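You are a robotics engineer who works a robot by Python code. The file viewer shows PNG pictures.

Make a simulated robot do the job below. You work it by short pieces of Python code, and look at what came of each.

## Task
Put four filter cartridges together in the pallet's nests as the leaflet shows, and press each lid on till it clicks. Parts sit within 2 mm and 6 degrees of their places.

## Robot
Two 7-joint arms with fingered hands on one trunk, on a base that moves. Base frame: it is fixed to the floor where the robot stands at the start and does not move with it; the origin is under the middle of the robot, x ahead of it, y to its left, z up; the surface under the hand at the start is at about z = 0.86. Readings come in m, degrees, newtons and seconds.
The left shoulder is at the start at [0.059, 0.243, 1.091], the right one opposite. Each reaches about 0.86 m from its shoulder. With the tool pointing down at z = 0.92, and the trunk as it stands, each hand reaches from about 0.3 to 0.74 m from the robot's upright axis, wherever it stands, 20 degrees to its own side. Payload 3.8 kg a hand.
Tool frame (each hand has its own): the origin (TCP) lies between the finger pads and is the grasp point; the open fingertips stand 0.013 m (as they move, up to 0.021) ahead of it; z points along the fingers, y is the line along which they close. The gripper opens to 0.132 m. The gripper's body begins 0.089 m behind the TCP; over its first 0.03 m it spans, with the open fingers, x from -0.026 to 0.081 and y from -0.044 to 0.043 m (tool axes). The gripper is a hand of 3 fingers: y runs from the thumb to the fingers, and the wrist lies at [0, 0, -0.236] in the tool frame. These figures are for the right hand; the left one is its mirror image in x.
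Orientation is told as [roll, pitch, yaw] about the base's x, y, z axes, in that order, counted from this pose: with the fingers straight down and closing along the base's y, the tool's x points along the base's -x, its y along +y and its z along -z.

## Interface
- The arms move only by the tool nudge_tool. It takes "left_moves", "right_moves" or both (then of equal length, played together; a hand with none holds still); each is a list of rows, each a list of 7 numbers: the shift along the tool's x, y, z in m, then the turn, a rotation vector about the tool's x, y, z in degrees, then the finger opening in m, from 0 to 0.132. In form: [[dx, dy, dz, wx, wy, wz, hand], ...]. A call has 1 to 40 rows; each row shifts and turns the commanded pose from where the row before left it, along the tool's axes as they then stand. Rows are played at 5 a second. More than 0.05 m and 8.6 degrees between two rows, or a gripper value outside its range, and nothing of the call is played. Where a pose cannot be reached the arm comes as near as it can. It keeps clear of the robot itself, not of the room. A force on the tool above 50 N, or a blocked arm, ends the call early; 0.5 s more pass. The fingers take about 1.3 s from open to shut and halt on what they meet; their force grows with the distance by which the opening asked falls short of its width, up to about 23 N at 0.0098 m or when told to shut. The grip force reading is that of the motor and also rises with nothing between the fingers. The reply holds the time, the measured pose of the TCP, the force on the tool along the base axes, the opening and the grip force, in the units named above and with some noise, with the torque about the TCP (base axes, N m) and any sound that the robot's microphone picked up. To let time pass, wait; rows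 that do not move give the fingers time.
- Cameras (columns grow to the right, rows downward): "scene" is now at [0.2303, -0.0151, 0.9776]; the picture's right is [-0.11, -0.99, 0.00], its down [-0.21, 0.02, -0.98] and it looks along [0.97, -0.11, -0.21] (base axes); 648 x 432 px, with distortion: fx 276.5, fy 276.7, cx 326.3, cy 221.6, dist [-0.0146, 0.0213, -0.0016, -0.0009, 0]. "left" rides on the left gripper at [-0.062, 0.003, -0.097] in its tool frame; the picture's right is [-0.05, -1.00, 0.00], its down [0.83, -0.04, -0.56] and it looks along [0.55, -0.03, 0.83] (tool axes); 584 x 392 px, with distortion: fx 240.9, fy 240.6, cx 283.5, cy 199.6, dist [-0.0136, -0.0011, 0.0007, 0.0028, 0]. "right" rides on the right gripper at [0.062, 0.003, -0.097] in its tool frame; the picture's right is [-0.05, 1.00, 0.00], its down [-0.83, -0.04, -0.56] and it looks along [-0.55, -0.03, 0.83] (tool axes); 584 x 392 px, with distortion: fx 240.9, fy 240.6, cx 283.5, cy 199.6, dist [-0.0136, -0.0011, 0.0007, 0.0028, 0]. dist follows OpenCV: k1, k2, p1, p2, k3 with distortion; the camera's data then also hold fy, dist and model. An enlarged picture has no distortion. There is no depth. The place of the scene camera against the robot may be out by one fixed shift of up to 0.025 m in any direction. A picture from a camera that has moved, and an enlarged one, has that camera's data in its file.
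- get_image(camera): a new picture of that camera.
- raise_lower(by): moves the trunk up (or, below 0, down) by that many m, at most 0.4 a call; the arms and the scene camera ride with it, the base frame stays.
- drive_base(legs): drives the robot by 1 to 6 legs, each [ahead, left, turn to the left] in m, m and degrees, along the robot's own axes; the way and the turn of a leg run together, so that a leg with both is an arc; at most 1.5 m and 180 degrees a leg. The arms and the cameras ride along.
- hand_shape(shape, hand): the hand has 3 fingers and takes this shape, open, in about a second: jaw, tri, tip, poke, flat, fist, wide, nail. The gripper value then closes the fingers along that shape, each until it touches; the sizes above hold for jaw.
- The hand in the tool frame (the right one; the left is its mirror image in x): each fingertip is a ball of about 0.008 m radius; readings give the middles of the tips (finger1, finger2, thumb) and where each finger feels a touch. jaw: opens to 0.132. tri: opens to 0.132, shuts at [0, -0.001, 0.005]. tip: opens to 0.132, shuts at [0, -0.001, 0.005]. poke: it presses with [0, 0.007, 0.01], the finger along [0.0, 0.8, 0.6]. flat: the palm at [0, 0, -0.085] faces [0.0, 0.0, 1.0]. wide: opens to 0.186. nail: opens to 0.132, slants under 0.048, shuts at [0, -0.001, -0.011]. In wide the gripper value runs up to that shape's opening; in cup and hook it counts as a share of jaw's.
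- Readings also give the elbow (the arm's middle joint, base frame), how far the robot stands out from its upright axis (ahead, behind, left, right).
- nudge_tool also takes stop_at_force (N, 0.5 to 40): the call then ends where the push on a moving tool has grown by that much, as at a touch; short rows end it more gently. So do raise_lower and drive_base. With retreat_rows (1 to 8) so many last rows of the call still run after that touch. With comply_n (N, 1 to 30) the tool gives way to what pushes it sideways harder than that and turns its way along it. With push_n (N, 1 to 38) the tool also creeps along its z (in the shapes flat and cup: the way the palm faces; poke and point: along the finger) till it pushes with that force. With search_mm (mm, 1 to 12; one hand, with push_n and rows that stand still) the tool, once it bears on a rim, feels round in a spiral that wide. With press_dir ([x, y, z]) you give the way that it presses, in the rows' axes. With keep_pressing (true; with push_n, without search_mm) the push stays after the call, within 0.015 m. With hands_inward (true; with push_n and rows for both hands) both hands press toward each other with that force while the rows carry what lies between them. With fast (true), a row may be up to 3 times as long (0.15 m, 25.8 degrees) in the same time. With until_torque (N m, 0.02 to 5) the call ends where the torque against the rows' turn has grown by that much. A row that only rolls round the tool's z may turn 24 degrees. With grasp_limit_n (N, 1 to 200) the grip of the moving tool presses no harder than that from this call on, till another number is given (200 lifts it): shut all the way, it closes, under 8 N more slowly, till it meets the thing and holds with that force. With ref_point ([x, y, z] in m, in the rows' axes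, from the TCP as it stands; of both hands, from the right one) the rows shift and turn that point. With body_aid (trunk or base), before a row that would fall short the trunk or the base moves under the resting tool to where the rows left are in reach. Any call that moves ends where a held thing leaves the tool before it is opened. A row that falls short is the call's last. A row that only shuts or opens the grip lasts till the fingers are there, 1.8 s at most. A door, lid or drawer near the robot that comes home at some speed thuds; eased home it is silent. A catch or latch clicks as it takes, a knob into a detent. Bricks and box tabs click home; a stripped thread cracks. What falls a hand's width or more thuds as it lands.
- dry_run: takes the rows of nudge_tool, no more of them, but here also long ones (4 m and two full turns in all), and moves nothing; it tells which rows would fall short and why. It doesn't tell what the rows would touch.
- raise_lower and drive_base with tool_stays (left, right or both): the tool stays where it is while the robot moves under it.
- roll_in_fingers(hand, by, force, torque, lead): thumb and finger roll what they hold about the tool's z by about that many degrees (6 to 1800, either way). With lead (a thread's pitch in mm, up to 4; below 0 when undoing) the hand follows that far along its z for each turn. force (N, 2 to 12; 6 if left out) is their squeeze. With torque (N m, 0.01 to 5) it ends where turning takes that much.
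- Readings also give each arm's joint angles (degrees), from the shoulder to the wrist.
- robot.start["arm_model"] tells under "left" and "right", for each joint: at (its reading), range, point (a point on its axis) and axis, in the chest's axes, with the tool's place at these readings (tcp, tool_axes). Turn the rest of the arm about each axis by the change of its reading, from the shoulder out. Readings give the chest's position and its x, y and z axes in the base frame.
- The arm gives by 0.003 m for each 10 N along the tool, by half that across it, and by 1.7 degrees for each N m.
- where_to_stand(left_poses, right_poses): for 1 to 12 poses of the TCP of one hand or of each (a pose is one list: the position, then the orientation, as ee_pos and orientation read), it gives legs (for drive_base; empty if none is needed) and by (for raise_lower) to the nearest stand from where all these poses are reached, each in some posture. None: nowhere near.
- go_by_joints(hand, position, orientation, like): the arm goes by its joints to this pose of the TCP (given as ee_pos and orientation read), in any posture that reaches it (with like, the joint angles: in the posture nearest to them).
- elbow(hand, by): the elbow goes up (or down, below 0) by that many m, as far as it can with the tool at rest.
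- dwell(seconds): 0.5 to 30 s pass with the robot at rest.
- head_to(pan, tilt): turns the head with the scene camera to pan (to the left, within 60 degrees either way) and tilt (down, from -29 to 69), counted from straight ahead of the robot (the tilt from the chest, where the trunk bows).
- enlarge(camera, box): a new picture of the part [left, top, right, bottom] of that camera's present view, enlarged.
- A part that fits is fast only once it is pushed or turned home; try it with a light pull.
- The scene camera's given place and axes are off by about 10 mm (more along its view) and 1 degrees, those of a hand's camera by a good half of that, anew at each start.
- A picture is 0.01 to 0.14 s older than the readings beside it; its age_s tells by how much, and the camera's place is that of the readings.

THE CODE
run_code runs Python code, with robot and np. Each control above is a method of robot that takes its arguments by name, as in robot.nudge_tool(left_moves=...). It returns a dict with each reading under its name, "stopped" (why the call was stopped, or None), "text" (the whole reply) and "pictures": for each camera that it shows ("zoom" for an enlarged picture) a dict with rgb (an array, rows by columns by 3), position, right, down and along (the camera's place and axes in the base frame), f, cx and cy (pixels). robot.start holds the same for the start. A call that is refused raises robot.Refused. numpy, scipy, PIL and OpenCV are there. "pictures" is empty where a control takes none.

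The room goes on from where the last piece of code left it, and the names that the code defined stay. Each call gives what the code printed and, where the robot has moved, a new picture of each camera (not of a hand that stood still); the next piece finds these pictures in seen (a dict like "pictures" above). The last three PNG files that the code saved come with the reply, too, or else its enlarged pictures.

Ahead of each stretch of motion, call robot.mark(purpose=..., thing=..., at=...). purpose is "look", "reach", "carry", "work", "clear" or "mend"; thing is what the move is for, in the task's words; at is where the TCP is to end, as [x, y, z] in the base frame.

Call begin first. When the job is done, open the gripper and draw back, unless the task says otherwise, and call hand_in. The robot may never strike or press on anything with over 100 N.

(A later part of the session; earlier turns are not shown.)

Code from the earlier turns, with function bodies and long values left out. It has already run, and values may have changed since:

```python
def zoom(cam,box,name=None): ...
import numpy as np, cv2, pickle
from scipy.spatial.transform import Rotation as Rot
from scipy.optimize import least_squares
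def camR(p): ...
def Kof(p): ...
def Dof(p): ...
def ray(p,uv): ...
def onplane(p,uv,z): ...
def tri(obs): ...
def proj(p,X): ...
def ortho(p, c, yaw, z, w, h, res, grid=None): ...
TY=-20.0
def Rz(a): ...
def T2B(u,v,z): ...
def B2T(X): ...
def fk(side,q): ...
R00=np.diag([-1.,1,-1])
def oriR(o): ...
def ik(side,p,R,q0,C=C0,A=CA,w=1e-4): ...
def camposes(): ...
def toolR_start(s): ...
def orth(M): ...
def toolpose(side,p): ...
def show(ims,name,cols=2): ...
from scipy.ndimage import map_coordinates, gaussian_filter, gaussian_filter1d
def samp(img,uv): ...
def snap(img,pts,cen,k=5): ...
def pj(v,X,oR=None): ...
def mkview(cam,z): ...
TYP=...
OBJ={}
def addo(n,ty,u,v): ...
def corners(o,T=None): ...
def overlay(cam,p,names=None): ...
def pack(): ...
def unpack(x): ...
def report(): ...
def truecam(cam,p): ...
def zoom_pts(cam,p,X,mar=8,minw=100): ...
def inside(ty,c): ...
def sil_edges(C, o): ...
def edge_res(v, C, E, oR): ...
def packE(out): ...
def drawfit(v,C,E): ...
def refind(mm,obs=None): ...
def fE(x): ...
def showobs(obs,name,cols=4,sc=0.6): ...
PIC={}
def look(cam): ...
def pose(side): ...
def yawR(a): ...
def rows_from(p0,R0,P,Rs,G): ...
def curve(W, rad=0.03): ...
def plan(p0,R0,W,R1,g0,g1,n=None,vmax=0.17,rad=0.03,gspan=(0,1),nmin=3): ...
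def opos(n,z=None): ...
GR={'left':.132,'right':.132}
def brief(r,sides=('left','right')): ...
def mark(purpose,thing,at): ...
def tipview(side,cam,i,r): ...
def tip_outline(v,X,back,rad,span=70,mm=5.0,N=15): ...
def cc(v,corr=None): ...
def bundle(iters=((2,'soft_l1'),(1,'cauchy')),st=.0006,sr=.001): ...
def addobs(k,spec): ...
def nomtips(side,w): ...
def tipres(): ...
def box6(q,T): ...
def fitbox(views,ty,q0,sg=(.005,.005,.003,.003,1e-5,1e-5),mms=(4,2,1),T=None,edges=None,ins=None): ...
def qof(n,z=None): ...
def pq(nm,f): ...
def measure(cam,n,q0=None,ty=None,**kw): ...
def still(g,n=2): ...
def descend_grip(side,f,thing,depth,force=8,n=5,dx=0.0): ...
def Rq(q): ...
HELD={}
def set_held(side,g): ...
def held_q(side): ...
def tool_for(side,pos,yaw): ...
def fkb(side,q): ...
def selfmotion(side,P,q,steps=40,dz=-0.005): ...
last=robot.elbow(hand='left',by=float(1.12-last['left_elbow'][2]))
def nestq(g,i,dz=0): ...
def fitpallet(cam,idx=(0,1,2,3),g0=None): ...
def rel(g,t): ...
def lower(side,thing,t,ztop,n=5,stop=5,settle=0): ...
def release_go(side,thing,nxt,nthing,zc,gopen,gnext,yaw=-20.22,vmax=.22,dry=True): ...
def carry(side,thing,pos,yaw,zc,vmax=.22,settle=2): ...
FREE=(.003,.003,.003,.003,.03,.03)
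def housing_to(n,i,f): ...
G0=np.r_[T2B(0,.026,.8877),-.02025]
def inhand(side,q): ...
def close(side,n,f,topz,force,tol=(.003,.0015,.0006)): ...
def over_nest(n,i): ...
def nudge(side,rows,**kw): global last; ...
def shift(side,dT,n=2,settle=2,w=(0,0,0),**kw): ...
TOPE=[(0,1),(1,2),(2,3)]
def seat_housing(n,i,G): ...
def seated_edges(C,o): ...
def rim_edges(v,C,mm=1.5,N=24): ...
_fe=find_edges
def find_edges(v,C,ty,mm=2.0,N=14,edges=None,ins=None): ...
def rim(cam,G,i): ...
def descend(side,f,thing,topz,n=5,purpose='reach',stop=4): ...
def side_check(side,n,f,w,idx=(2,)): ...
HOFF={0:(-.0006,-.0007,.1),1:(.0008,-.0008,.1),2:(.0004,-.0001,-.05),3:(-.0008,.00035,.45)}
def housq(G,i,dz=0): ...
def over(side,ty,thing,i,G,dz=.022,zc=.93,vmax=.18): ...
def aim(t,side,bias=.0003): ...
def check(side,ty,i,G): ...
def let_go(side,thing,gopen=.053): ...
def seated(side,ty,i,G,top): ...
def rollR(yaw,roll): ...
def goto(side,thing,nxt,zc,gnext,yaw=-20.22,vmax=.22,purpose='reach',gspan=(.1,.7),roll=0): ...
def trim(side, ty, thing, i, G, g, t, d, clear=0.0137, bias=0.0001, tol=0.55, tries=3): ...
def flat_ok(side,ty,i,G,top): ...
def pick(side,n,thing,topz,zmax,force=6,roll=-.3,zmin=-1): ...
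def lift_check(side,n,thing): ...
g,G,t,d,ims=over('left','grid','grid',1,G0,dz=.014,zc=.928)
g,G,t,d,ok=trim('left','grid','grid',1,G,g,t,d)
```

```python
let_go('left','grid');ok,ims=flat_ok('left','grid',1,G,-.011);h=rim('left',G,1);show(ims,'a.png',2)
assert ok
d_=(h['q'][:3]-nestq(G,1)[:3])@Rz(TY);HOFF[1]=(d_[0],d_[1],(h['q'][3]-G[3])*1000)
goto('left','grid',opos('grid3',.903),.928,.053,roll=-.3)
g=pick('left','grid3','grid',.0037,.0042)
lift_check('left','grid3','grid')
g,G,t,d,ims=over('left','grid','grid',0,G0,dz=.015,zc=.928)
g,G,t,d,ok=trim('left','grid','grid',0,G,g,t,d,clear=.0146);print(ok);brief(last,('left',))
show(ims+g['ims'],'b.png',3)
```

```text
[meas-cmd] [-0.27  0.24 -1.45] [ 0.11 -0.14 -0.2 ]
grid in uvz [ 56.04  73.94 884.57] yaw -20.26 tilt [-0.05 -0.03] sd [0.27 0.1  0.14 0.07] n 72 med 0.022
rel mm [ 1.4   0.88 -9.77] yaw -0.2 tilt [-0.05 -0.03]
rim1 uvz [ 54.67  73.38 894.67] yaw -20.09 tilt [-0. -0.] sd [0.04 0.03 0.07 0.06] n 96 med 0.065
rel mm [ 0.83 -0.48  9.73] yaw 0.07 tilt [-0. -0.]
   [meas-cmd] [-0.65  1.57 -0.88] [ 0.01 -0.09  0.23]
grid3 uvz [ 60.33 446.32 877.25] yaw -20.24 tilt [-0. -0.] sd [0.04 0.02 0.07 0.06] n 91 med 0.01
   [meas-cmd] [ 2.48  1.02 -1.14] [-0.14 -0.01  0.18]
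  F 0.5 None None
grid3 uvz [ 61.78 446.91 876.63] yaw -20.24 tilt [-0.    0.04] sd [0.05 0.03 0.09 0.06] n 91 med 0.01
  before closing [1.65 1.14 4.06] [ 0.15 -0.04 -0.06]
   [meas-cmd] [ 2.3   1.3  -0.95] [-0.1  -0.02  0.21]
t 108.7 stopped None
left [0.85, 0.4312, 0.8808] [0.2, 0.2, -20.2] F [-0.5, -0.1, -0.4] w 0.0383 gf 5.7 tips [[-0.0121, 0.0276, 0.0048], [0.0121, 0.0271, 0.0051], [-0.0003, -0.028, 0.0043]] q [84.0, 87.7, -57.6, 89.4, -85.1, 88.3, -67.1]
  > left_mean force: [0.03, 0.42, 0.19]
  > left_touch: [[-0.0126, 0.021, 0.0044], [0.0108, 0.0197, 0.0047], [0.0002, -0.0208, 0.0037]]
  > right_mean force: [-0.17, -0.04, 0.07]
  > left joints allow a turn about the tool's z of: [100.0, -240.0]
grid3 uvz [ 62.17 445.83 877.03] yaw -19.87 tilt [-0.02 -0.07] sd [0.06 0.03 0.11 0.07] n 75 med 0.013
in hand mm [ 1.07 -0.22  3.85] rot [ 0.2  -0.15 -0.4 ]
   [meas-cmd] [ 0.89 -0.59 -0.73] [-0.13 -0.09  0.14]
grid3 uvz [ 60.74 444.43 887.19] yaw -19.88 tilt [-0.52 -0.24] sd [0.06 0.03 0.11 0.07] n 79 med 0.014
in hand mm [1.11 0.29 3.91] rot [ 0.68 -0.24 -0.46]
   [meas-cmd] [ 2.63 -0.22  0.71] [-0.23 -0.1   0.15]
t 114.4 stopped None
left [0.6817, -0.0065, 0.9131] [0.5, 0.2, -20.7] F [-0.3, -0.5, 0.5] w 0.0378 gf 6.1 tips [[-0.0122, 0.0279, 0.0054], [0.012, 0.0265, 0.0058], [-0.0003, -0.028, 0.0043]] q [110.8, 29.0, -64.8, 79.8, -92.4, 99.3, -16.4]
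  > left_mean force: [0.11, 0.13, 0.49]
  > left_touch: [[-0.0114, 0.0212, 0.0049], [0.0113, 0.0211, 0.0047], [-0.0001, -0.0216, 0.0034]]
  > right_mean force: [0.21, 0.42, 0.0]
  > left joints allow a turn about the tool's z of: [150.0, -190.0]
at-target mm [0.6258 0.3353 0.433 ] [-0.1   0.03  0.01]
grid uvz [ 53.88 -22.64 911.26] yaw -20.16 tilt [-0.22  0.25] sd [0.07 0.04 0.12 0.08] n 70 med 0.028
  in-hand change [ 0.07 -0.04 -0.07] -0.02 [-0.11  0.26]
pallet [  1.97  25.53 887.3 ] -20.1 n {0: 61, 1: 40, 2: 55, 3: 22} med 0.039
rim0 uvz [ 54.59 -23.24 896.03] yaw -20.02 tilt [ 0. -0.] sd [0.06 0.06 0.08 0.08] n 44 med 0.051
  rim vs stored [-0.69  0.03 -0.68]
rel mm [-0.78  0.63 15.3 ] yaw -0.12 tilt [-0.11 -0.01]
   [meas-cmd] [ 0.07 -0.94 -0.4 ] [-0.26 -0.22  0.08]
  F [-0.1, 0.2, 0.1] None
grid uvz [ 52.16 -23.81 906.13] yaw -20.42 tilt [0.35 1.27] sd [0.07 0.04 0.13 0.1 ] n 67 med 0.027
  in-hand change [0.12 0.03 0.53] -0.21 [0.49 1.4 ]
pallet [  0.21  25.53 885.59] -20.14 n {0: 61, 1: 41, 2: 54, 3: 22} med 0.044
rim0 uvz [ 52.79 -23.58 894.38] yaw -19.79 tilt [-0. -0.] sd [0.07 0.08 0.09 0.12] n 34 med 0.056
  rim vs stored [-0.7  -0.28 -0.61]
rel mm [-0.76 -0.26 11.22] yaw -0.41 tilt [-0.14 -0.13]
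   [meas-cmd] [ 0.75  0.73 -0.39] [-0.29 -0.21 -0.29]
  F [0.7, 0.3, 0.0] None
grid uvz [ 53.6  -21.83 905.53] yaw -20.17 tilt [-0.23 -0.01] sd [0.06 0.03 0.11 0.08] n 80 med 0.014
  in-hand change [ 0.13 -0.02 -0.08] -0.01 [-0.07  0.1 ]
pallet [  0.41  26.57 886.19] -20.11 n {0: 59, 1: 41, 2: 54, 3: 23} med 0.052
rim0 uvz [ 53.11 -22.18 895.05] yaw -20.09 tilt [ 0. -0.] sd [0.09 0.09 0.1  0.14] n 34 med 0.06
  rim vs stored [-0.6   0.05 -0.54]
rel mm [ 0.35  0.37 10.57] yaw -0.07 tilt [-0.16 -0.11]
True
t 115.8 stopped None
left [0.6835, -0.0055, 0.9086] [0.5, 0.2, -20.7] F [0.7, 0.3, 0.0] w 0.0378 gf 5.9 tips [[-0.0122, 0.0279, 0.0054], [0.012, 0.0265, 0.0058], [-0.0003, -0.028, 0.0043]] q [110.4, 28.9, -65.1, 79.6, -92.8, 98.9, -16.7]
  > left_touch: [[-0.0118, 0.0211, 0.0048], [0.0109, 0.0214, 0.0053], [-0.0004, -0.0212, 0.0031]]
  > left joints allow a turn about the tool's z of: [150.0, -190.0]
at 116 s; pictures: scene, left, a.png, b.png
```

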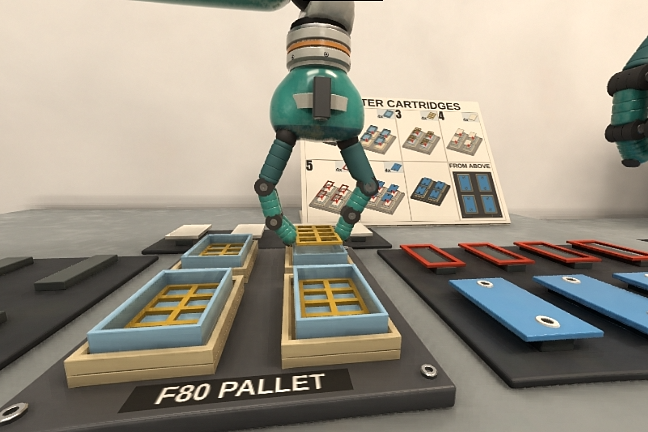

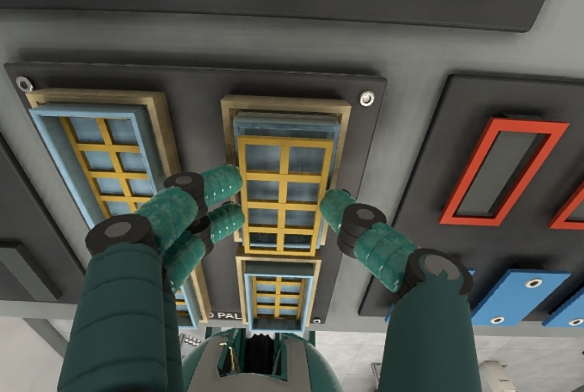

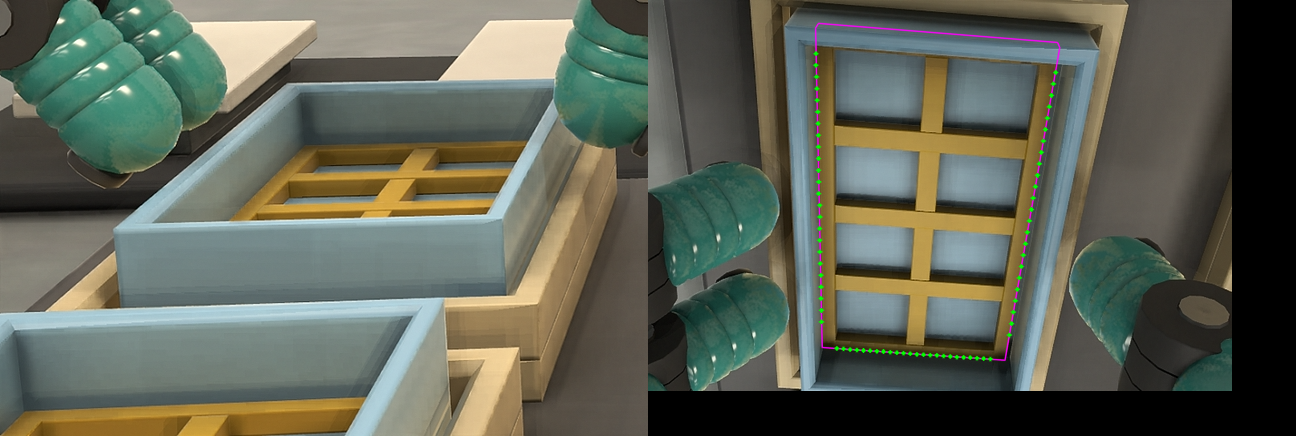

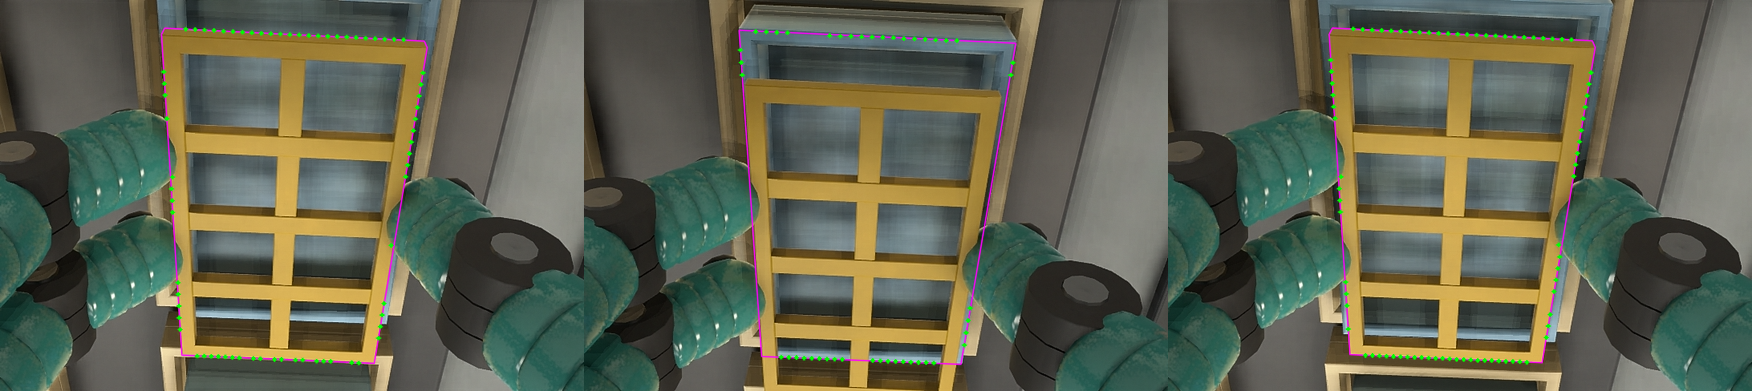

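```python
let_go('left','grid');ok,ims=flat_ok('left','grid',0,G,-.0107);h=rim('left',G,0)
assert ok
d_=(h['q'][:3]-nestq(G,0)[:3])@Rz(TY);HOFF[0]=(d_[0],d_[1],(h['q'][3]-G[3])*1000)
TYP['pad'].update(L=.0722,W=.0422,t=.0047,z=.8790)
for n,(u,v) in dict(pad0=(.189,.1455),pad1=(.1888,.0655),pad2=(.1885,-.0155),pad3=(.1883,-.0955)).items():
    p=T2B(u,v,0);OBJ[n].update(x=p[0],y=p[1],a=-20.22)
goto('left','filter pad',opos('pad1',.906),.928,.053,roll=-.3)
f=measure('left','pad1');print(f['v']['rgb'][200,292],f['v']['rgb'][20:45:3,292])
show(ims+f['ims'],'a.png',3)
```

```text
[meas-cmd] [ 0.86  0.76 -0.4 ] [-0.29 -0.22 -0.28]
grid in uvz [ 53.86 -21.75 884.75] yaw -19.61 tilt [ 0.74 -0.02] sd [0.3  0.11 0.14 0.08] n 65 med 0.02
rel mm [  0.14   0.48 -10.84] yaw 0.4 tilt [ 0.74 -0.02]
rim0 uvz [ 53.18 -22.31 895.03] yaw -19.97 tilt [ 0. -0.] sd [0.05 0.03 0.07 0.06] n 94 med 0.083
rel mm [-1.14 -0.78  8.84] yaw 0.14 tilt [ 0. -0.]
   [meas-cmd] [ 1.62 -0.12  1.  ] [-0.06  0.02 -0.37]
pad1 uvz [189.32  65.97 876.37] yaw -20.16 tilt [-0. -0.] sd [0.05 0.04 0.09 0.08] n 95 med 0.04
[231 225 203] [[ 33  34  32]
 [ 23  22  16]
 [114 109  97]
 [130 124 111]
 [183 177 160]
 [198 191 173]
 [199 191 172]
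 [199 192 172]
 [200 193 173]]
at 119 s; pictures: scene, left, a.png
```

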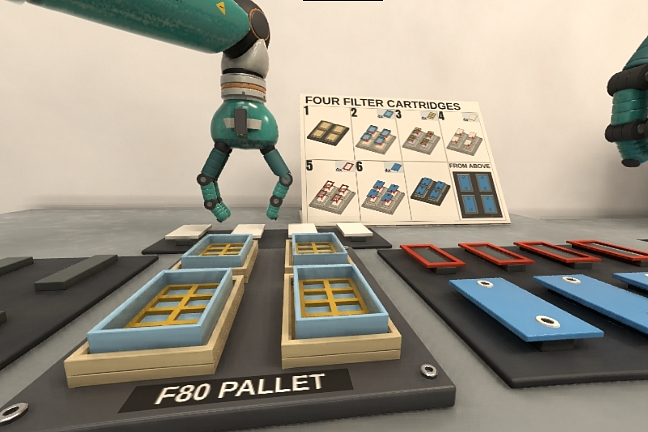

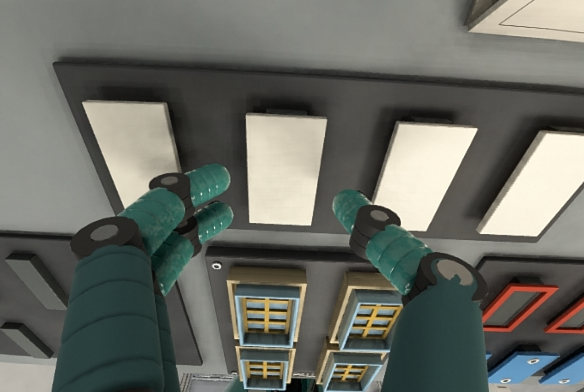

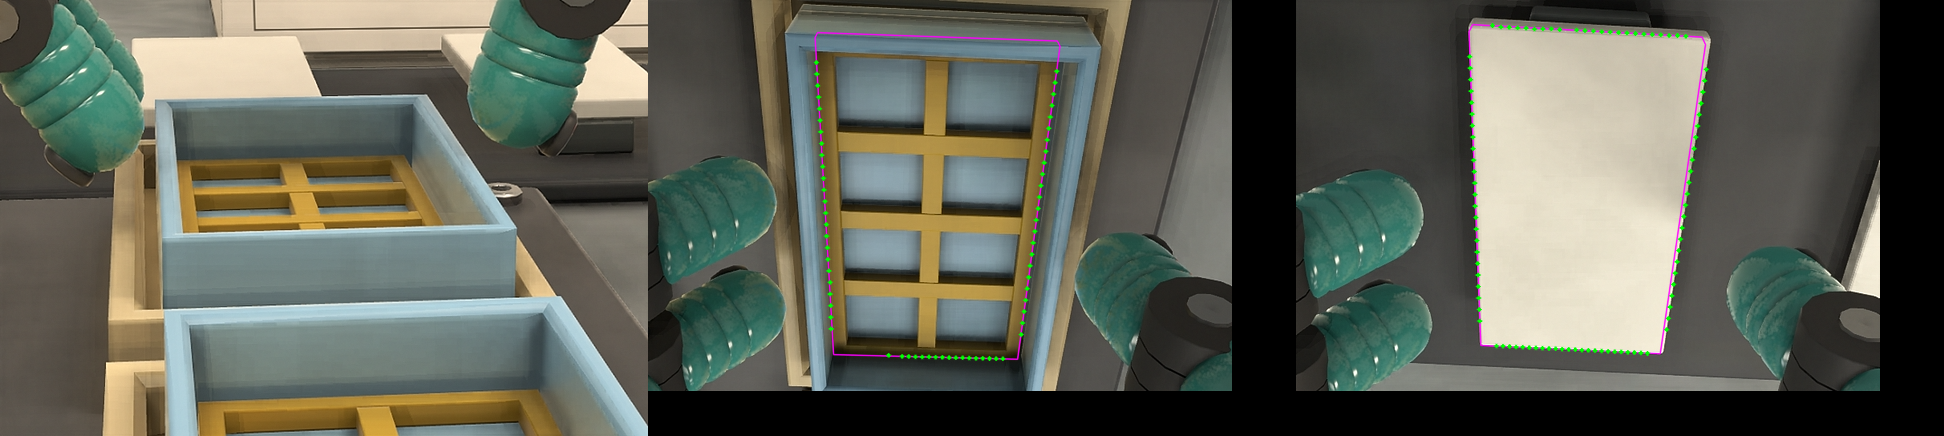

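```python
def top_edges(v,C,mm,N,chan,isin,edges=None):
    oR=cc(v);uv=pj(v,C,oR);cen=uv[:4].mean(0);H,W=v['rgb'].shape[:2];out=[]
    if 'f32' not in v: v['f32']=v['rgb'].astype(np.float32)
    for i,j in (edges or [(0,1),(1,2),(2,3),(3,0)]):
        Lp=np.linalg.norm(uv[j]-uv[i]);t=(uv[j]-uv[i])/Lp;n=np.array([-t[1],t[0]])
        if n@(uv[i]-cen)<0:n=-n
        k=max(3,mm*1e-3*v['f']/np.linalg.norm(C[i]-oR[0]));s=np.arange(-k-4,k+4.01,0.5)
        for a in np.linspace(.06,.94,N):
            p=uv[i]+a*(uv[j]-uv[i]);P=p+s[:,None]*n
            if P[:,0].min()<2 or P[:,1].min()<2 or P[:,0].max()>W-3 or P[:,1].max()>H-3: continue
            PP=(P[None]+np.array([-2,-1,0,1,2.])[:,None,None]*t).astype(np.float32)
            pr=cv2.remap(v['f32'],PP[...,0],PP[...,1],cv2.INTER_LINEAR).mean(0)
            gr=-gaussian_filter1d(chan(pr),1.5,order=1)
            ok=np.zeros(len(s),bool);ok[7:-7]=isin(pr)[2:-12]
            gr2=np.where(ok,gr,-1);q=int(np.argmax(gr2))
            if gr2[q]<2.5 or gr[q]<gr[q-1] or gr[q]<gr[q+1]: continue
            co=pr[q+6]
            if co[1]-co[0]>14 and co[1]>co[2]+3: continue
            dq=.5*(gr[q-1]-gr[q+1])/(gr[q-1]-2*gr[q]+gr[q+1]-1e-9)
            out.append((i,j,p+n*(s[q]+.5*dq)))
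    return out
def white(pr):
    S=pr.sum(1);return (S>450)&((pr[:,0]-pr[:,2])/S<.075)&(pr[:,0]>=pr[:,2])
def find_edges(v,C,ty,mm=2.0,N=14,edges=None,ins=None):
    if ty=='rim': return rim_edges(v,C,mm,N)
    if ty=='pad' and ins is None: return top_edges(v,C,mm,N,lambda p:np.minimum(p[:,0],p[:,2]),white,edges)
    return _fe(v,C,ty,mm,N,edges,ins)
TYP['pad'].update(L=.0721,W=.0422)
f=measure('left','pad1')
f2=measure('left','pad1',ins=lambda ty,c:c.sum(-1)>270,T=dict(L=.0722,W=.0423,t=.0047))
f3=measure('left','pad2');f4=measure('left','pad0');G_=fitpallet('left',g0=G)
show(f['ims']+f2['ims'],'a.png')
```

```text
pad1 uvz [191.18  65.66 878.64] yaw -20.22 tilt [ 0. -0.] sd [0.06 0.03 0.08 0.06] n 89 med 0.036
pad1 uvz [191.07  65.65 878.41] yaw -20.25 tilt [-0. -0.] sd [0.04 0.03 0.07 0.06] n 96 med 0.013
pad2 uvz [190.68 -14.63 878.5 ] yaw -20.22 tilt [0. 0.] sd [0.07 0.06 0.11 0.08] n 75 med 0.034
pad0 uvz [189.43 149.12 878.77] yaw -19.52 tilt [-0. -0.] sd [4.71 1.68 0.22 0.1 ] n 34 med 0.005
pallet [ -0.22  26.53 886.58] -20.26 n {0: 14, 1: 77, 2: 8, 3: 49} med 0.025
at 119 s; pictures: a.png
```

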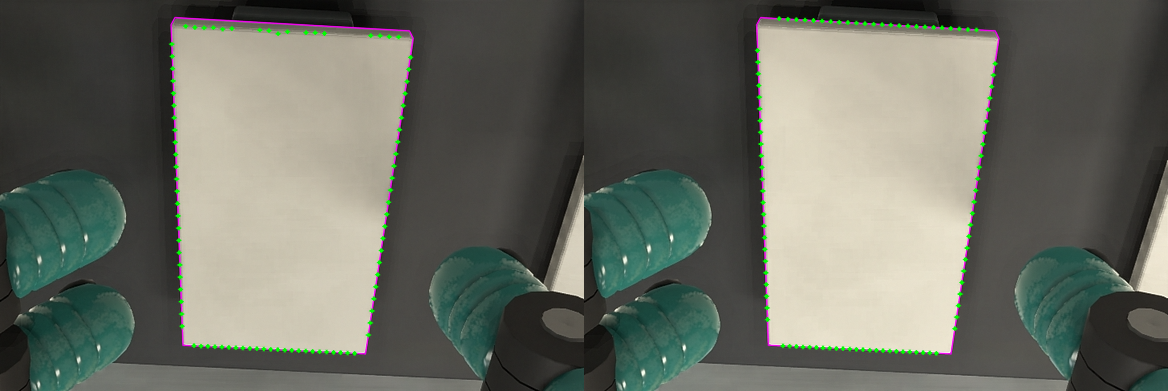

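```python
p=T2B(.1895,.149,0);OBJ['pad0'].update(x=p[0],y=p[1],a=-19.5);TYP['pad']['z']=.8786
g=pick('left','pad1','filter pad',.0027,.0034,zmin=.0017);ims=g['ims']
assert HELD['left'][0][2]<.0036
g,G,t,d,im2=over('left','pad','filter pad',1,G0,dz=.016,zc=.928)
g,G,t,d,ok=trim('left','pad','filter pad',1,G,g,t,d,clear=.0146);print(ok);brief(last,('left',))
show(ims+im2+g['ims'],'a.png',2)
```

```text
pad1 uvz [191.19  65.66 878.65] yaw -20.22 tilt [ 0. -0.] sd [0.05 0.03 0.08 0.06] n 94 med 0.034
   [meas-cmd] [ 0.72 -0.17  1.2 ] [ 0.2  -0.09 -0.05]
  F 0.6 None None
pad1 uvz [190.    65.83 879.36] yaw -20.18 tilt [-0.01 -0.41] sd [0.07 0.03 0.09 0.07] n 85 med 0.029
  before closing [0.3  0.16 2.2 ] [ 0.57 -0.3   0.28]
   [meas-cmd] [0.71 0.22 1.58] [ 0.2  -0.11 -0.03]
t 121.6 stopped None
left [0.8404, 0.0319, 0.882] [0.6, -0.1, -19.9] F [-0.5, -0.4, 0.7] w 0.0376 gf 5.5 tips [[-0.0118, 0.0267, 0.006], [0.0123, 0.0272, 0.0057], [-0.0004, -0.029, 0.0049]] q [111.1, 26.3, -67.7, 43.6, -95.9, 93.6, -49.3]
  > left_mean force: [0.17, 0.31, 0.35]
  > left_touch: [[-0.0117, 0.0204, 0.0066], [0.0123, 0.0213, 0.0063], [0.0005, -0.0222, 0.0041]]
  > right_mean force: [0.1, -0.13, 0.03]
  > left joints allow a turn about the tool's z of: [120.0, -220.0]
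pad1 uvz [190.32  65.84 879.45] yaw -19.93 tilt [ 0.15 -0.16] sd [0.07 0.04 0.11 0.07] n 78 med 0.022
in hand mm [-0.03 -0.23  2.48] rot [ 0.41 -0.03  0.05]
   [meas-cmd] [ 1.6  -1.02  0.6 ] [-0.04 -0.01  0.16]
t 123.9 stopped None
left [0.7176, 0.0844, 0.9121] [0.2, 0.2, -19.9] F [0.2, -0.3, 0.2] w 0.0379 gf 5.5 tips [[-0.0118, 0.0267, 0.006], [0.0114, 0.0274, 0.0055], [0.0002, -0.0291, 0.0043]] q [105.8, 44.5, -63.3, 92.6, -90.4, 98.7, -18.9]
  > left_mean force: [0.06, -0.34, 0.2]
  > left_touch: [[-0.0123, 0.0207, 0.0051], [0.0112, 0.0199, 0.0053], [-0.0005, -0.0214, 0.0039]]
  > right_mean force: [-0.29, -0.19, 0.1]
  > left joints allow a turn about the tool's z of: [150.0, -190.0]
at-target mm [ 0.9448 -1.211  -0.7577] [-0.19  0.17  0.19]
pad uvz [ 56.09  72.39 911.73] yaw -20.04 tilt [-0.8   0.72] sd [0.09 0.04 0.14 0.09] n 63 med 0.02
  in-hand change [0.11 0.33 0.58] -0.05 [-0.57  0.63]
pallet [  0.17  25.55 887.04] -20.22 n {0: 47, 1: 56, 2: 16, 3: 54} med 0.048
rim1 uvz [ 55.34  72.45 896.41] yaw -19.84 tilt [ 0. -0.] sd [0.11 0.09 0.2  0.17] n 7 med 0.047
  rim vs stored [ 0.15 -0.41 -0.03]
rel mm [ 0.64 -0.39 14.73] yaw -0.15 tilt [-0.23  0.09]
   [meas-cmd] [ 0.99  0.63 -1.17] [ 0.02 -0.09  0.15]
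  F [-0.4, 0.0, 0.7] None
pad uvz [ 54.88  74.53 907.44] yaw -20.03 tilt [-0.63  0.6 ] sd [0.07 0.03 0.11 0.08] n 68 med 0.014
  in-hand change [0.15 0.32 0.69] -0.03 [-0.45  0.59]
pallet [  0.32  26.61 885.26] -20.15 n {0: 48, 1: 55, 2: 22, 3: 54} med 0.033
rim1 uvz [ 55.42  73.8  894.63] yaw -20.19 tilt [0. 0.] sd [0.1  0.06 0.2  0.11] n 20 med 0.075
  rim vs stored [ 0.14 -0.19 -0.03]
rel mm [-0.69  0.42 12.12] yaw 0.19 tilt [-0.18  0.02]
   [meas-cmd] [ 0.68 -0.32 -0.76] [-0.    0.01  0.19]
  F [-0.1, -0.6, -0.5] None
pad uvz [ 55.23  73.26 907.84] yaw -19.98 tilt [-0.65  0.68] sd [0.07 0.03 0.11 0.07] n 70 med 0.015
  in-hand change [0.13 0.31 0.68] -0.02 [-0.46  0.57]
pallet [  0.37  25.31 885.99] -20.16 n {0: 42, 1: 58, 2: 20, 3: 54} med 0.052
rim1 uvz [ 55.57  72.55 895.36] yaw -20.16 tilt [0. 0.] sd [0.11 0.06 0.2  0.11] n 19 med 0.066
  rim vs stored [ 0.24 -0.12 -0.03]
rel mm [-0.47  0.39 11.8 ] yaw 0.21 tilt [-0.2   0.11]
True
t 125.2 stopped None
left [0.7162, 0.0859, 0.9094] [0.0, 0.2, -19.9] F [-0.1, -0.6, -0.5] w 0.0379 gf 5.8 tips [[-0.0118, 0.0267, 0.006], [0.0114, 0.0274, 0.0055], [0.0002, -0.0291, 0.0043]] q [105.4, 44.7, -63.4, 93.0, -90.6, 98.5, -18.8]
  > left_touch: [[-0.0116, 0.0208, 0.0047], [0.0121, 0.0217, 0.005], [0.0004, -0.0213, 0.0037]]
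  > left joints allow a turn about the tool's z of: [150.0, -190.0]
at 125 s; pictures: scene, left, a.png
```

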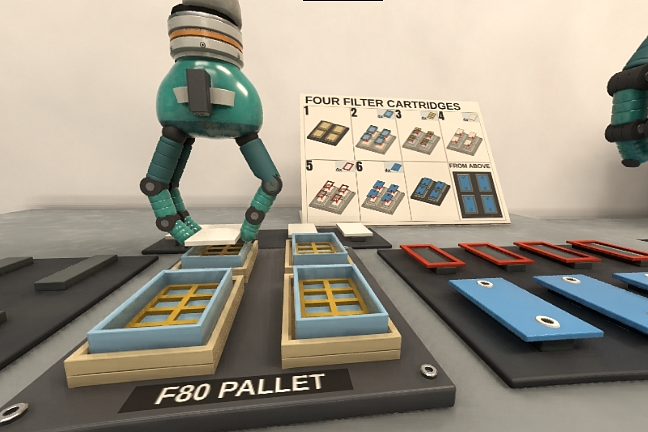

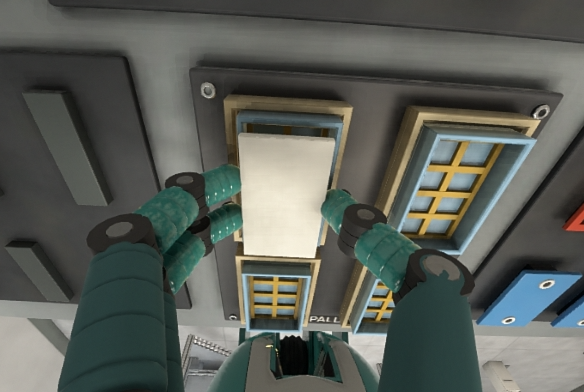

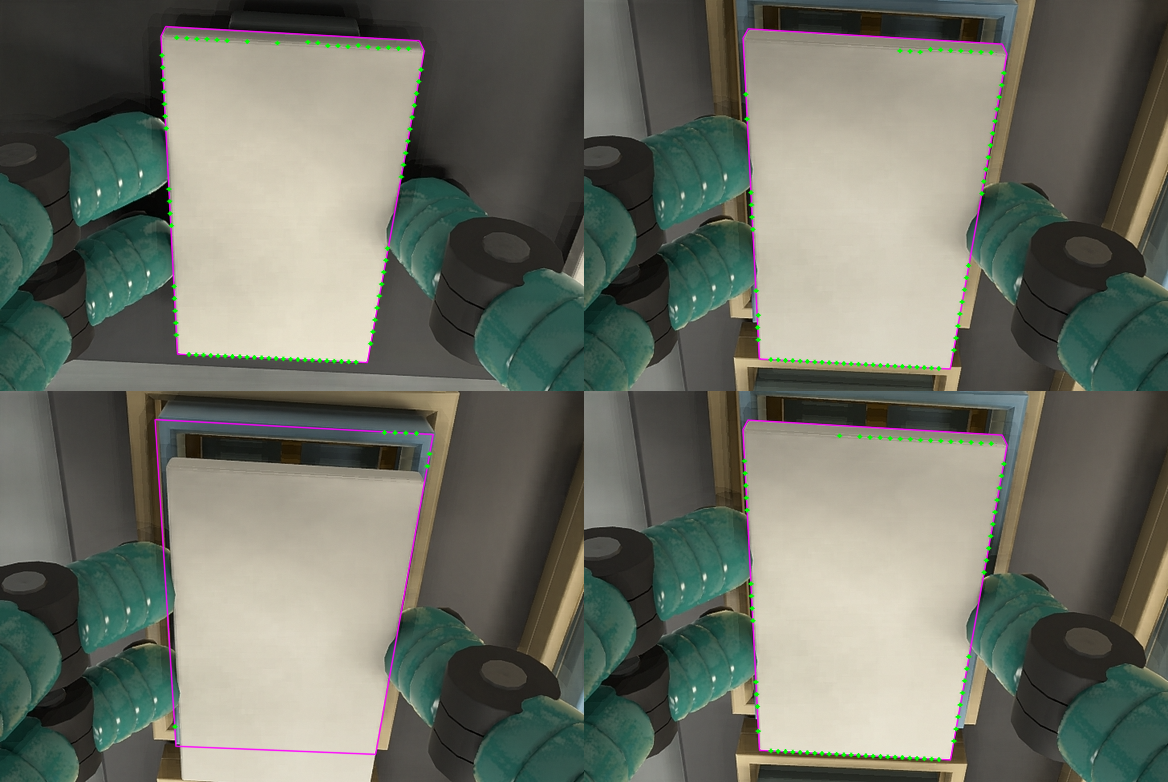

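```python
def rim_edges(v,C,mm=1.5,N=24):
    return top_edges(v,C,mm,N,lambda p:p[:,2],lambda pr:(pr[:,2]>pr[:,0]+12)&(pr[:,2]>pr[:,1])&(pr[:,2]>80))
def check(side,ty,i,G):
    hq=held_q(side)
    g=measure(side,ty,q0=hq,ty=ty,sg=(.002,.002,.002,.002,.02,.02),mms=(2,1,.7))
    dd=(g['q']-hq)*1000;print('  in-hand change',(dd[:3]@Rz(TY)).round(2),dd[3].round(2),np.degrees(dd[4:]/1000).round(2))
    if np.abs(dd[:4]).max()>.9: set_held(side,g)
    else: g['q'][2]=hq[2];g['q'][4:]=hq[4:]
    G=fitpallet(side,g0=G);t=housq(G,i)
    try:
        h=measure(side,'rim%d'%i,q0=t,ty='rim',sg=(.0003,.0003,.0001,.0003,1e-5,1e-5),mms=(1.2,.7,.6));print('  rim vs stored',((h['q'][:3]-t[:3])@Rz(TY)*1000).round(2));ims=g['ims']+h['ims']
        t=h['q']
    except Exception as ex: print('rim',ex);ims=g['ims']
    d=rel(g['q'],t);return g,G,t,d,ims
let_go('left','filter pad');ok,ims=flat_ok('left','pad',1,G,-.006);print(ok);show(ims,'a.png',2)
```

```text
[meas-cmd] [ 0.52 -0.47 -0.76] [-0.01  0.01  0.17]
pad in uvz [ 53.44  71.78 886.53] yaw -20.25 tilt [-0.03  0.24] sd [0.51 0.18 0.35 0.18] n 48 med 0.049
rel mm [-1.89 -0.89 -8.86] yaw -0.16 tilt [-0.03  0.24]
False
at 126 s; pictures: scene, left, a.png
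```

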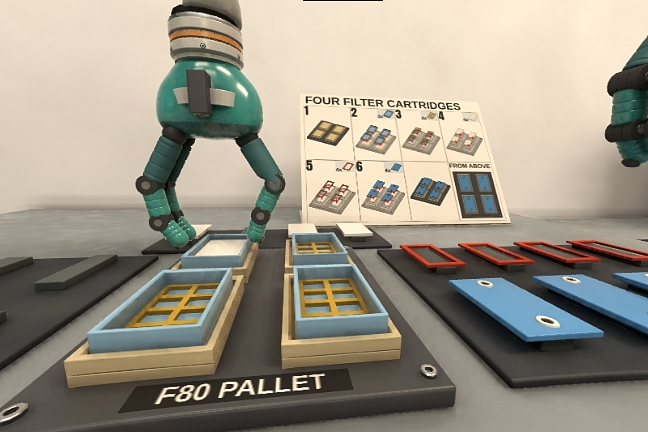

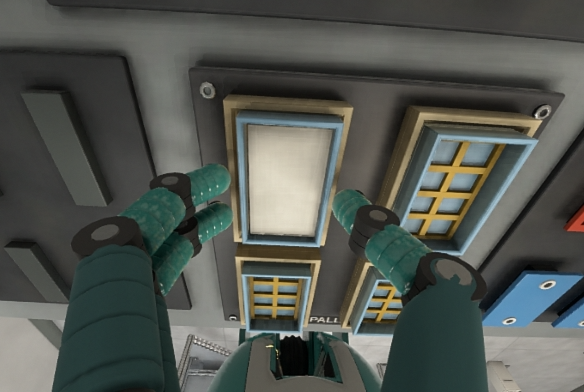

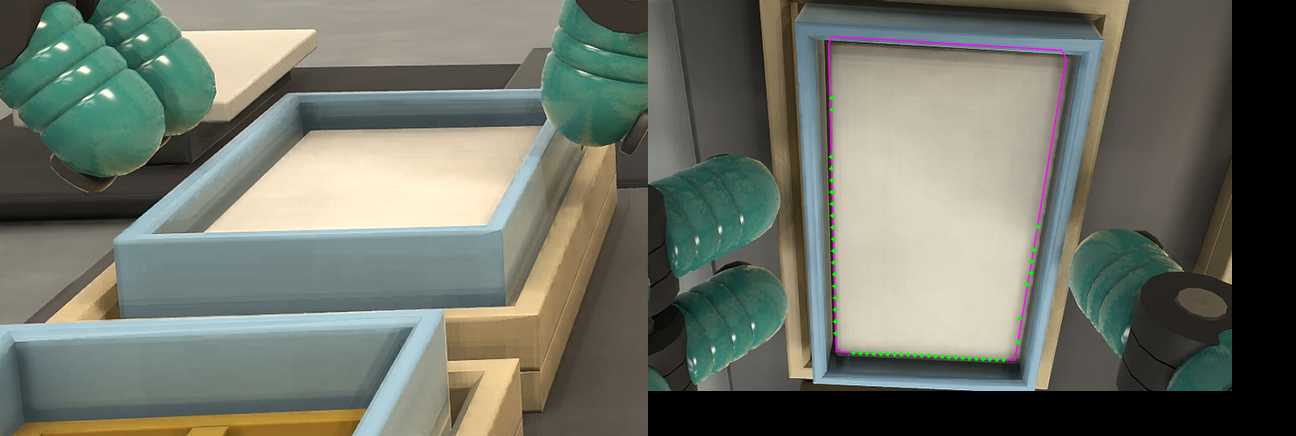

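```python
goto('left','filter pad',opos('pad0',.906),.925,.053,roll=-.3,yaw=OBJ['pad0']['a'])
g=pick('left','pad0','filter pad',.0027,.0034,zmin=.0017);ims=g['ims']
assert HELD['left'][0][2]<.0036
g,G,t,d,im2=over('left','pad','filter pad',3,G0,dz=.016,zc=.928)
g,G,t,d,ok=trim('left','pad','filter pad',3,G,g,t,d,clear=.0146,tol=.75);print(ok);brief(last,('left',))
show(ims+im2+g['ims'],'a.png',2)
```

```text
[meas-cmd] [ 0.97  0.23 -0.87] [-0.14  0.21 -0.3 ]
pad0 uvz [192.77 150.13 878.22] yaw -19.37 tilt [ 0. -0.] sd [0.05 0.03 0.08 0.06] n 96 med 0.034
   [meas-cmd] [ 2.37 -1.26  0.26] [-0.29 -0.19  0.11]
  F 0.2 None None
pad0 uvz [193.72 148.33 878.92] yaw -19.35 tilt [ 0.03 -0.12] sd [0.06 0.03 0.09 0.06] n 88 med 0.015
  before closing [ 0.57 -0.37  3.14] [0.11 0.28 0.4 ]
   [meas-cmd] [ 2.2   0.53 -0.82] [-0.37 -0.17  0.05]
t 130.7 stopped None
left [0.8729, 0.1089, 0.8811] [0.1, -0.3, -18.9] F [-1.0, 0.5, 0.8] w 0.039 gf 6.5 tips [[-0.0118, 0.0265, 0.005], [0.0129, 0.0283, 0.0054], [0.0004, -0.0296, 0.0039]] q [106.7, 38.8, -66.2, 54.2, -95.3, 93.8, -50.9]
  > left_mean force: [0.0, -0.1, 0.12]
  > left_touch: [[-0.0109, 0.022, 0.0051], [0.0114, 0.0207, 0.0053], [0.0001, -0.022, 0.0041]]
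  > right_mean force: [0.15, -0.09, 0.17]
  > left joints allow a turn about the tool's z of: [120.0, -220.0]
pad0 uvz [193.78 150.14 878.33] yaw -20.13 tilt [ 0.11 -0.13] sd [0.07 0.03 0.11 0.07] n 81 med 0.017
in hand mm [ 0.33 -0.36  2.65] rot [-0.05  0.25  1.12]
   [meas-cmd] [169.57  51.35  13.49] [-0.05 -0.35 -0.2 ]
t 132.6 stopped stopped in row 7 (left hand): the held thing left the tool; the commanded pose is now the measured one
left [0.7879, 0.1124, 0.9289] [0.2, -0.4, -19.0] F [0.3, 0.5, -0.2] w 0.0223 gf 0.0 tips [[-0.0122, 0.0186, 0.0052], [0.0118, 0.019, 0.0055], [-0.0002, -0.0203, 0.0041]] q [106.9, 47.7, -62.9, 81.5, -90.9, 99.6, -31.7]
  > left joints allow a turn about the tool's z of: [140.0, -200.0]
  > stopped in row 7 (left hand): the held thing left the tool; the commanded pose is now the measured one
at-target mm [167.1397  50.7833  14.7493] [ 0.23 -0.3  -0.25]
Traceback (most recent call last):
  File "code74", line 5, in <module>
    g,G,t,d,im2=over('left','pad','filter pad',3,G0,dz=.016,zc=.928)
                ~~~~^^^^^^^^^^^^^^^^^^^^^^^^^^^^^^^^^^^^^^^^^^^^^^^^
  File "code59", line 15, in over
    if last['stopped']: raise RuntimeError('stopped')
                        ^^^^^^^^^^^^^^^^^^^^^^^^^^^^^
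RuntimeError: stopped
at 133 s; pictures: scene, left, 667_zoom.png, 670_zoom.png, 674_zoom.png
```

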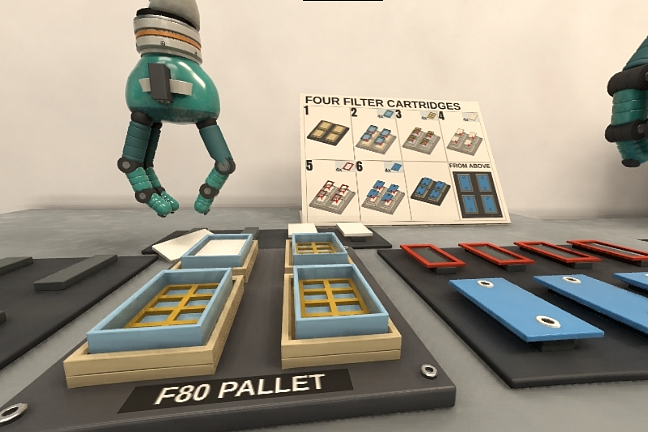

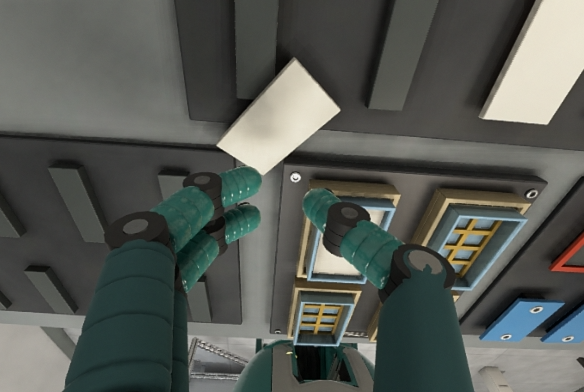

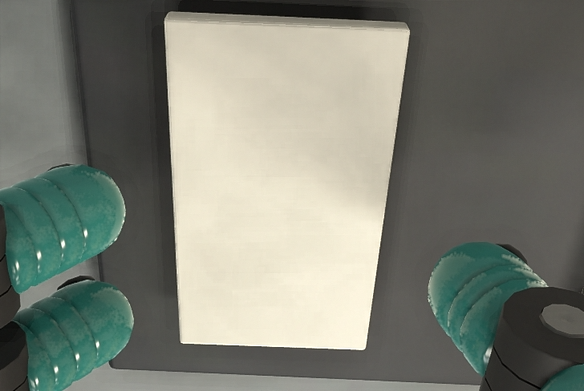

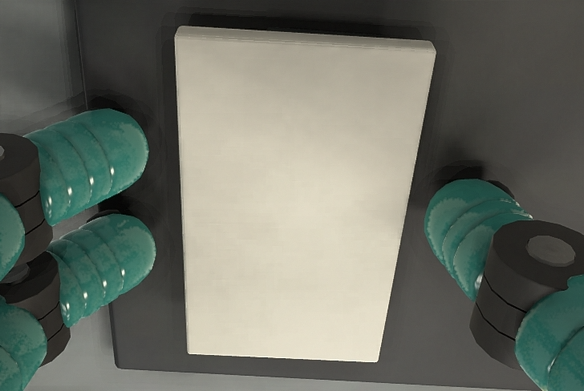

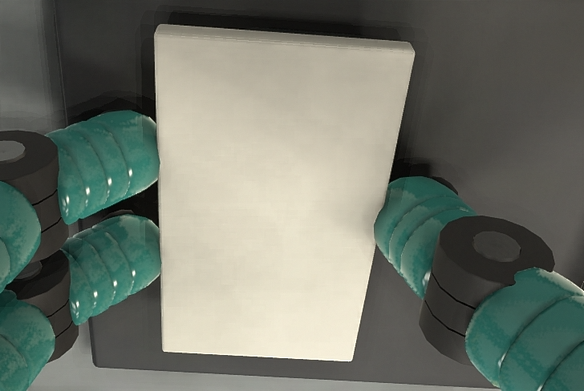

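```python
look('left');look('scene');look('right')
za=mkview('left',zoom('left',[185,45,385,185]));zb=mkview('scene',zoom('scene',[130,205,250,285]))
show([za['rgb'],zb['rgb']],'a.png',2)
print(B2T(toolpose('left',PIC['left'])[0]),PIC['left']['age_s'])
```

```text
[0.1133 0.126  0.9292] 0.123
at 133 s; pictures: a.png
```

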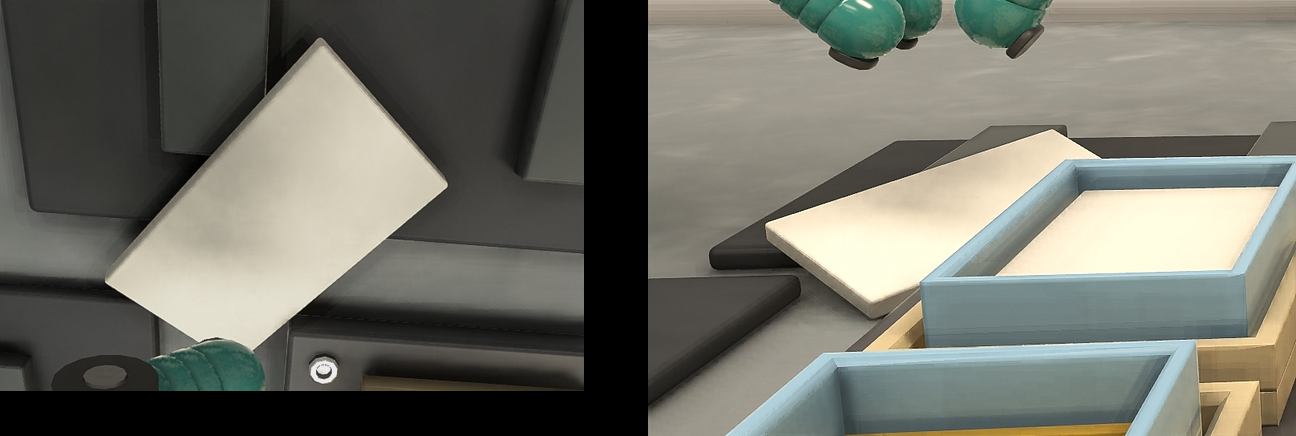

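```python
cor=[(za,0,(321,41)),(za,3,(448,185)),(za,1,(107,281)),(zb,0,(404,130)),(zb,1,(118,225)),(zb,2,(224,303))]
def Fc(q):
    C=box6(q,TYP['pad']);return np.concatenate([(pj(v,C[k])-uv)*(1 if v is za else .5) for v,k,uv in cor])
s=least_squares(Fc,np.r_[T2B(.13,.135,.875),-.06,0,0],x_scale=[.01]*4+[.1]*2);print(s.fun.round(1))
fp=fitbox([za],'pad',s.x,sg=(.002,.002,.002,.003,.03,.03),mms=(1.5,1,.7));pq('pad0',fp)
C=box6(fp['q'],TYP['pad']);print((B2T(C)*1000).round(1))
def onpl(v,uv,z):
    o,R=cc(v);d=R.T@np.array([(uv[0]-v['cx'])/v['f'],(uv[1]-v['cy'])/v['f'],1]);return o+d*(z-o[2])/d[2]
for nm,uv,z in (('block near-left',(163,150),.8738),('block right edge',(267,80),.8738),('block1 near-left',(529,178),.8738),('pad tray near-left',(32,210),.866),('pad tray near edge',(580,252),.866),('left tray far-right',(158,303),.866),('pallet far-left',(292,338),.8727)):
    print(nm,(B2T(onpl(za,uv,z))*1000).round(1))
print('normal',Rq(fp['q'])[:,2]@Rz(TY))
show(fp['ims']+[drawfit(zb,C,None)],'a.png',2)
```

```text
[ 1.2  0.3  2.6 -1.4 -0.8  0.3 -2.6  0.7 -2.2  1.  -1.6  0.1]
pad0 uvz [137.05 132.04 874.16] yaw -60.27 tilt [15.1  -7.33] sd [0.05 0.03 0.21 0.08] n 86 med 0.025
[[176.8 124.2 884.2]
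 [123.1 171.4 875.1]
 [ 97.3 139.8 864.1]
 [151.   92.7 873.2]
 [178.1 124.8 879.7]
 [124.3 171.9 870.6]
 [ 98.5 140.4 859.6]
 [152.3  93.2 868.7]]
block near-left [153.9 156.4 873.8]
block right edge [169.1 134.5 873.8]
block1 near-left [154.   75.3 873.8]
pad tray near-left [136.5 189.6 866. ]
pad tray near edge [136.1  55.2 866. ]
left tray far-right [114.8 160.3 866. ]
pallet far-left [110.6 125.  872.7]
normal [-0.2641 -0.1167  0.9574]
at 133 s; pictures: a.png
```

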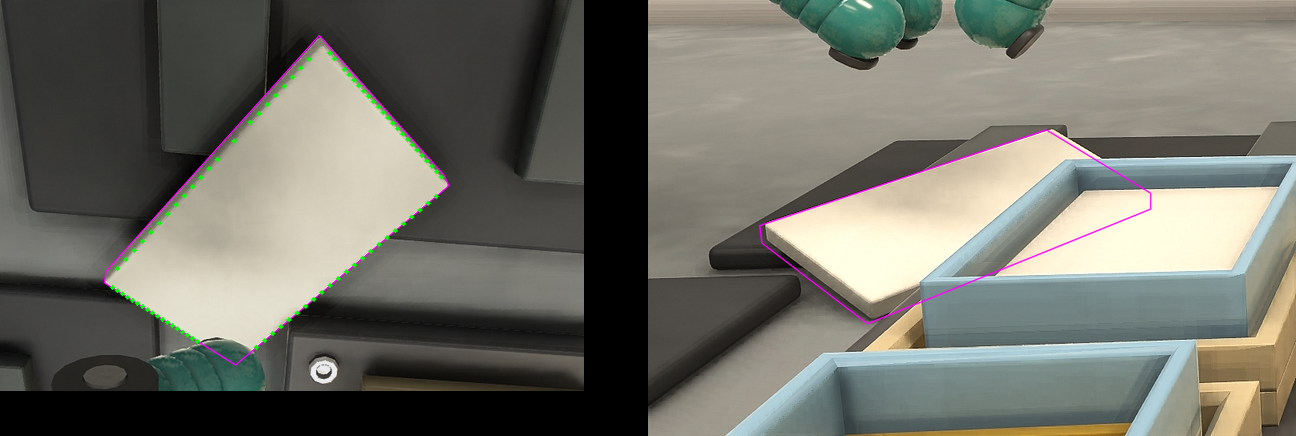

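```python
def pad_grasp(q,w=.047,xs=.0115,ht=.0024,hf=.0003,gap=.001):
    Ro=Rq(q);tp=nomtips('left',w)
    beta=np.arctan2(ht-hf-.0008,w+.0168)      # fingers' side lower in the pad's frame
    R=Ro@Rot.from_euler('y',3.5,degrees=True).as_matrix()@Rot.from_euler('x',-beta).as_matrix()@R00
    th=q[:3]+Ro@np.array([xs,-(.0212+gap+.0085),ht])
    p=th-R@tp[2]
    return p,R
pg,Rg=pad_grasp(fp['q'])
for t_ in nomtips('left',.047): X=pg+Rg@t_;print((B2T(X)*1000).round(1),((X-fp['q'][:3])@Rq(fp['q'])*1000).round(1))
for nl in ([-.012,.0307,.0143],[.012,.0307,.0143],[0,-.0366,.0142]): print('nail',(B2T(pg+Rg@np.array(nl))*1000).round(1))
for k in ([0,-.048,-.016],[0,-.058,-.042]): print('knuckle',(B2T(pg+Rg@np.array(k))*1000).round(1))
p,R=toolpose('left',PIC['left']);hov=pg-Rg[:,2]*.024;print(B2T(hov))
rows=plan(p,R,[hov+[0,0,.02],hov],Rg,.022,.047,n=10,gspan=(0,.6))
print(robot.dry_run(left_moves=rows+rows_from(hov,Rg,[pg],[Rg],[.047]))['text'])
```

```text
[174.8 141.5 885.3] [23.3 33.1 -0.4]
[156.5 157.  883.7] [-0.6 33.1  1. ]
[126.2 101.3 869.9] [ 11.5 -30.7   2.4]
nail [176.2 142.3 876.1]
nail [158.  157.7 874.5]
nail [125.6  99.5 859.2]
knuckle [112.4  86.7 885.7]
knuckle [100.9  75.5 908.5]
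[0.1403 0.1216 0.905 ]
every row is in reach
left fingertips at the last pose, as now bent (base frame): [[0.835, 0.097, 0.88], [0.823, 0.118, 0.879], [0.812, 0.097, 0.876]]
at 133 s; pictures: scene, left
```

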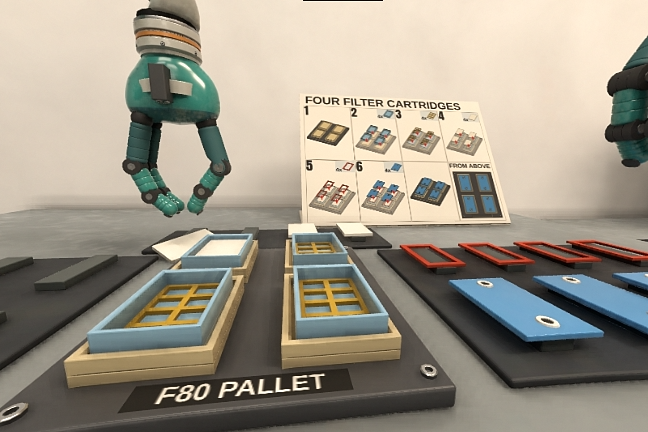

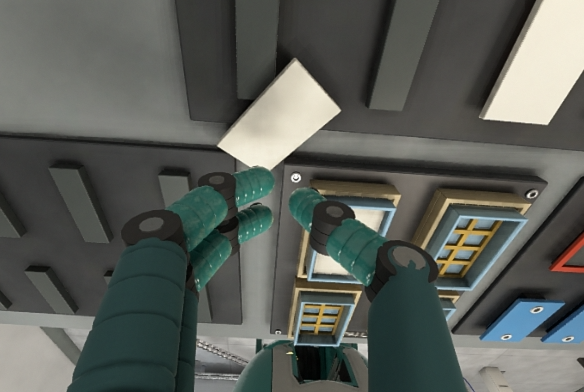

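```python
mark('mend','filter pad',hov)
nudge('left',rows+still(.047,2));brief(last,('left',));look('scene')
fp=measure('left','pad0',q0=fp['q'],sg=(.003,.003,.003,.003,.03,.03),mms=(3,1.5,.8));C=box6(fp['q'],TYP['pad']);print((B2T(C[:4])*1000).round(1))
G_=fitpallet('left',g0=G0)
show(fp['ims']+[zoom('scene',[120,150,280,280])['rgb']],'a.png',2)
```

```text
[meas-cmd] [0.55 0.3  0.93] [-0.05 -0.   -0.07]
t 135.8 stopped None
left [0.8132, 0.1003, 0.9056] [13.9, -3.7, -60.4] F [-0.4, -1.0, 0.1] w 0.0463 gf 0.1 tips [[-0.0122, 0.031, 0.0047], [0.0116, 0.0312, 0.0054], [-0.0001, -0.0321, 0.0043]] q [108.5, 45.4, -70.1, 84.8, -102.8, 95.0, -67.6]
  > left_mean force: [-0.16, -0.25, 0.16]
  > right_mean force: [-0.17, -0.34, -0.4]
  > left joints allow a turn about the tool's z of: [100.0, -250.0]
pad0 uvz [137.73 131.2  874.32] yaw -60.43 tilt [14.8  -7.17] sd [0.03 0.07 0.12 0.06] n 96 med 0.019
[[177.6 123.3 884.1]
 [123.8 170.6 875.3]
 [ 97.9 139.1 864.5]
 [151.6  91.8 873.4]]
pallet [  0.14  25.25 886.31] -20.09 n {0: 25, 1: 49, 3: 25} med 0.011
at 136 s; pictures: scene, left, a.png
```

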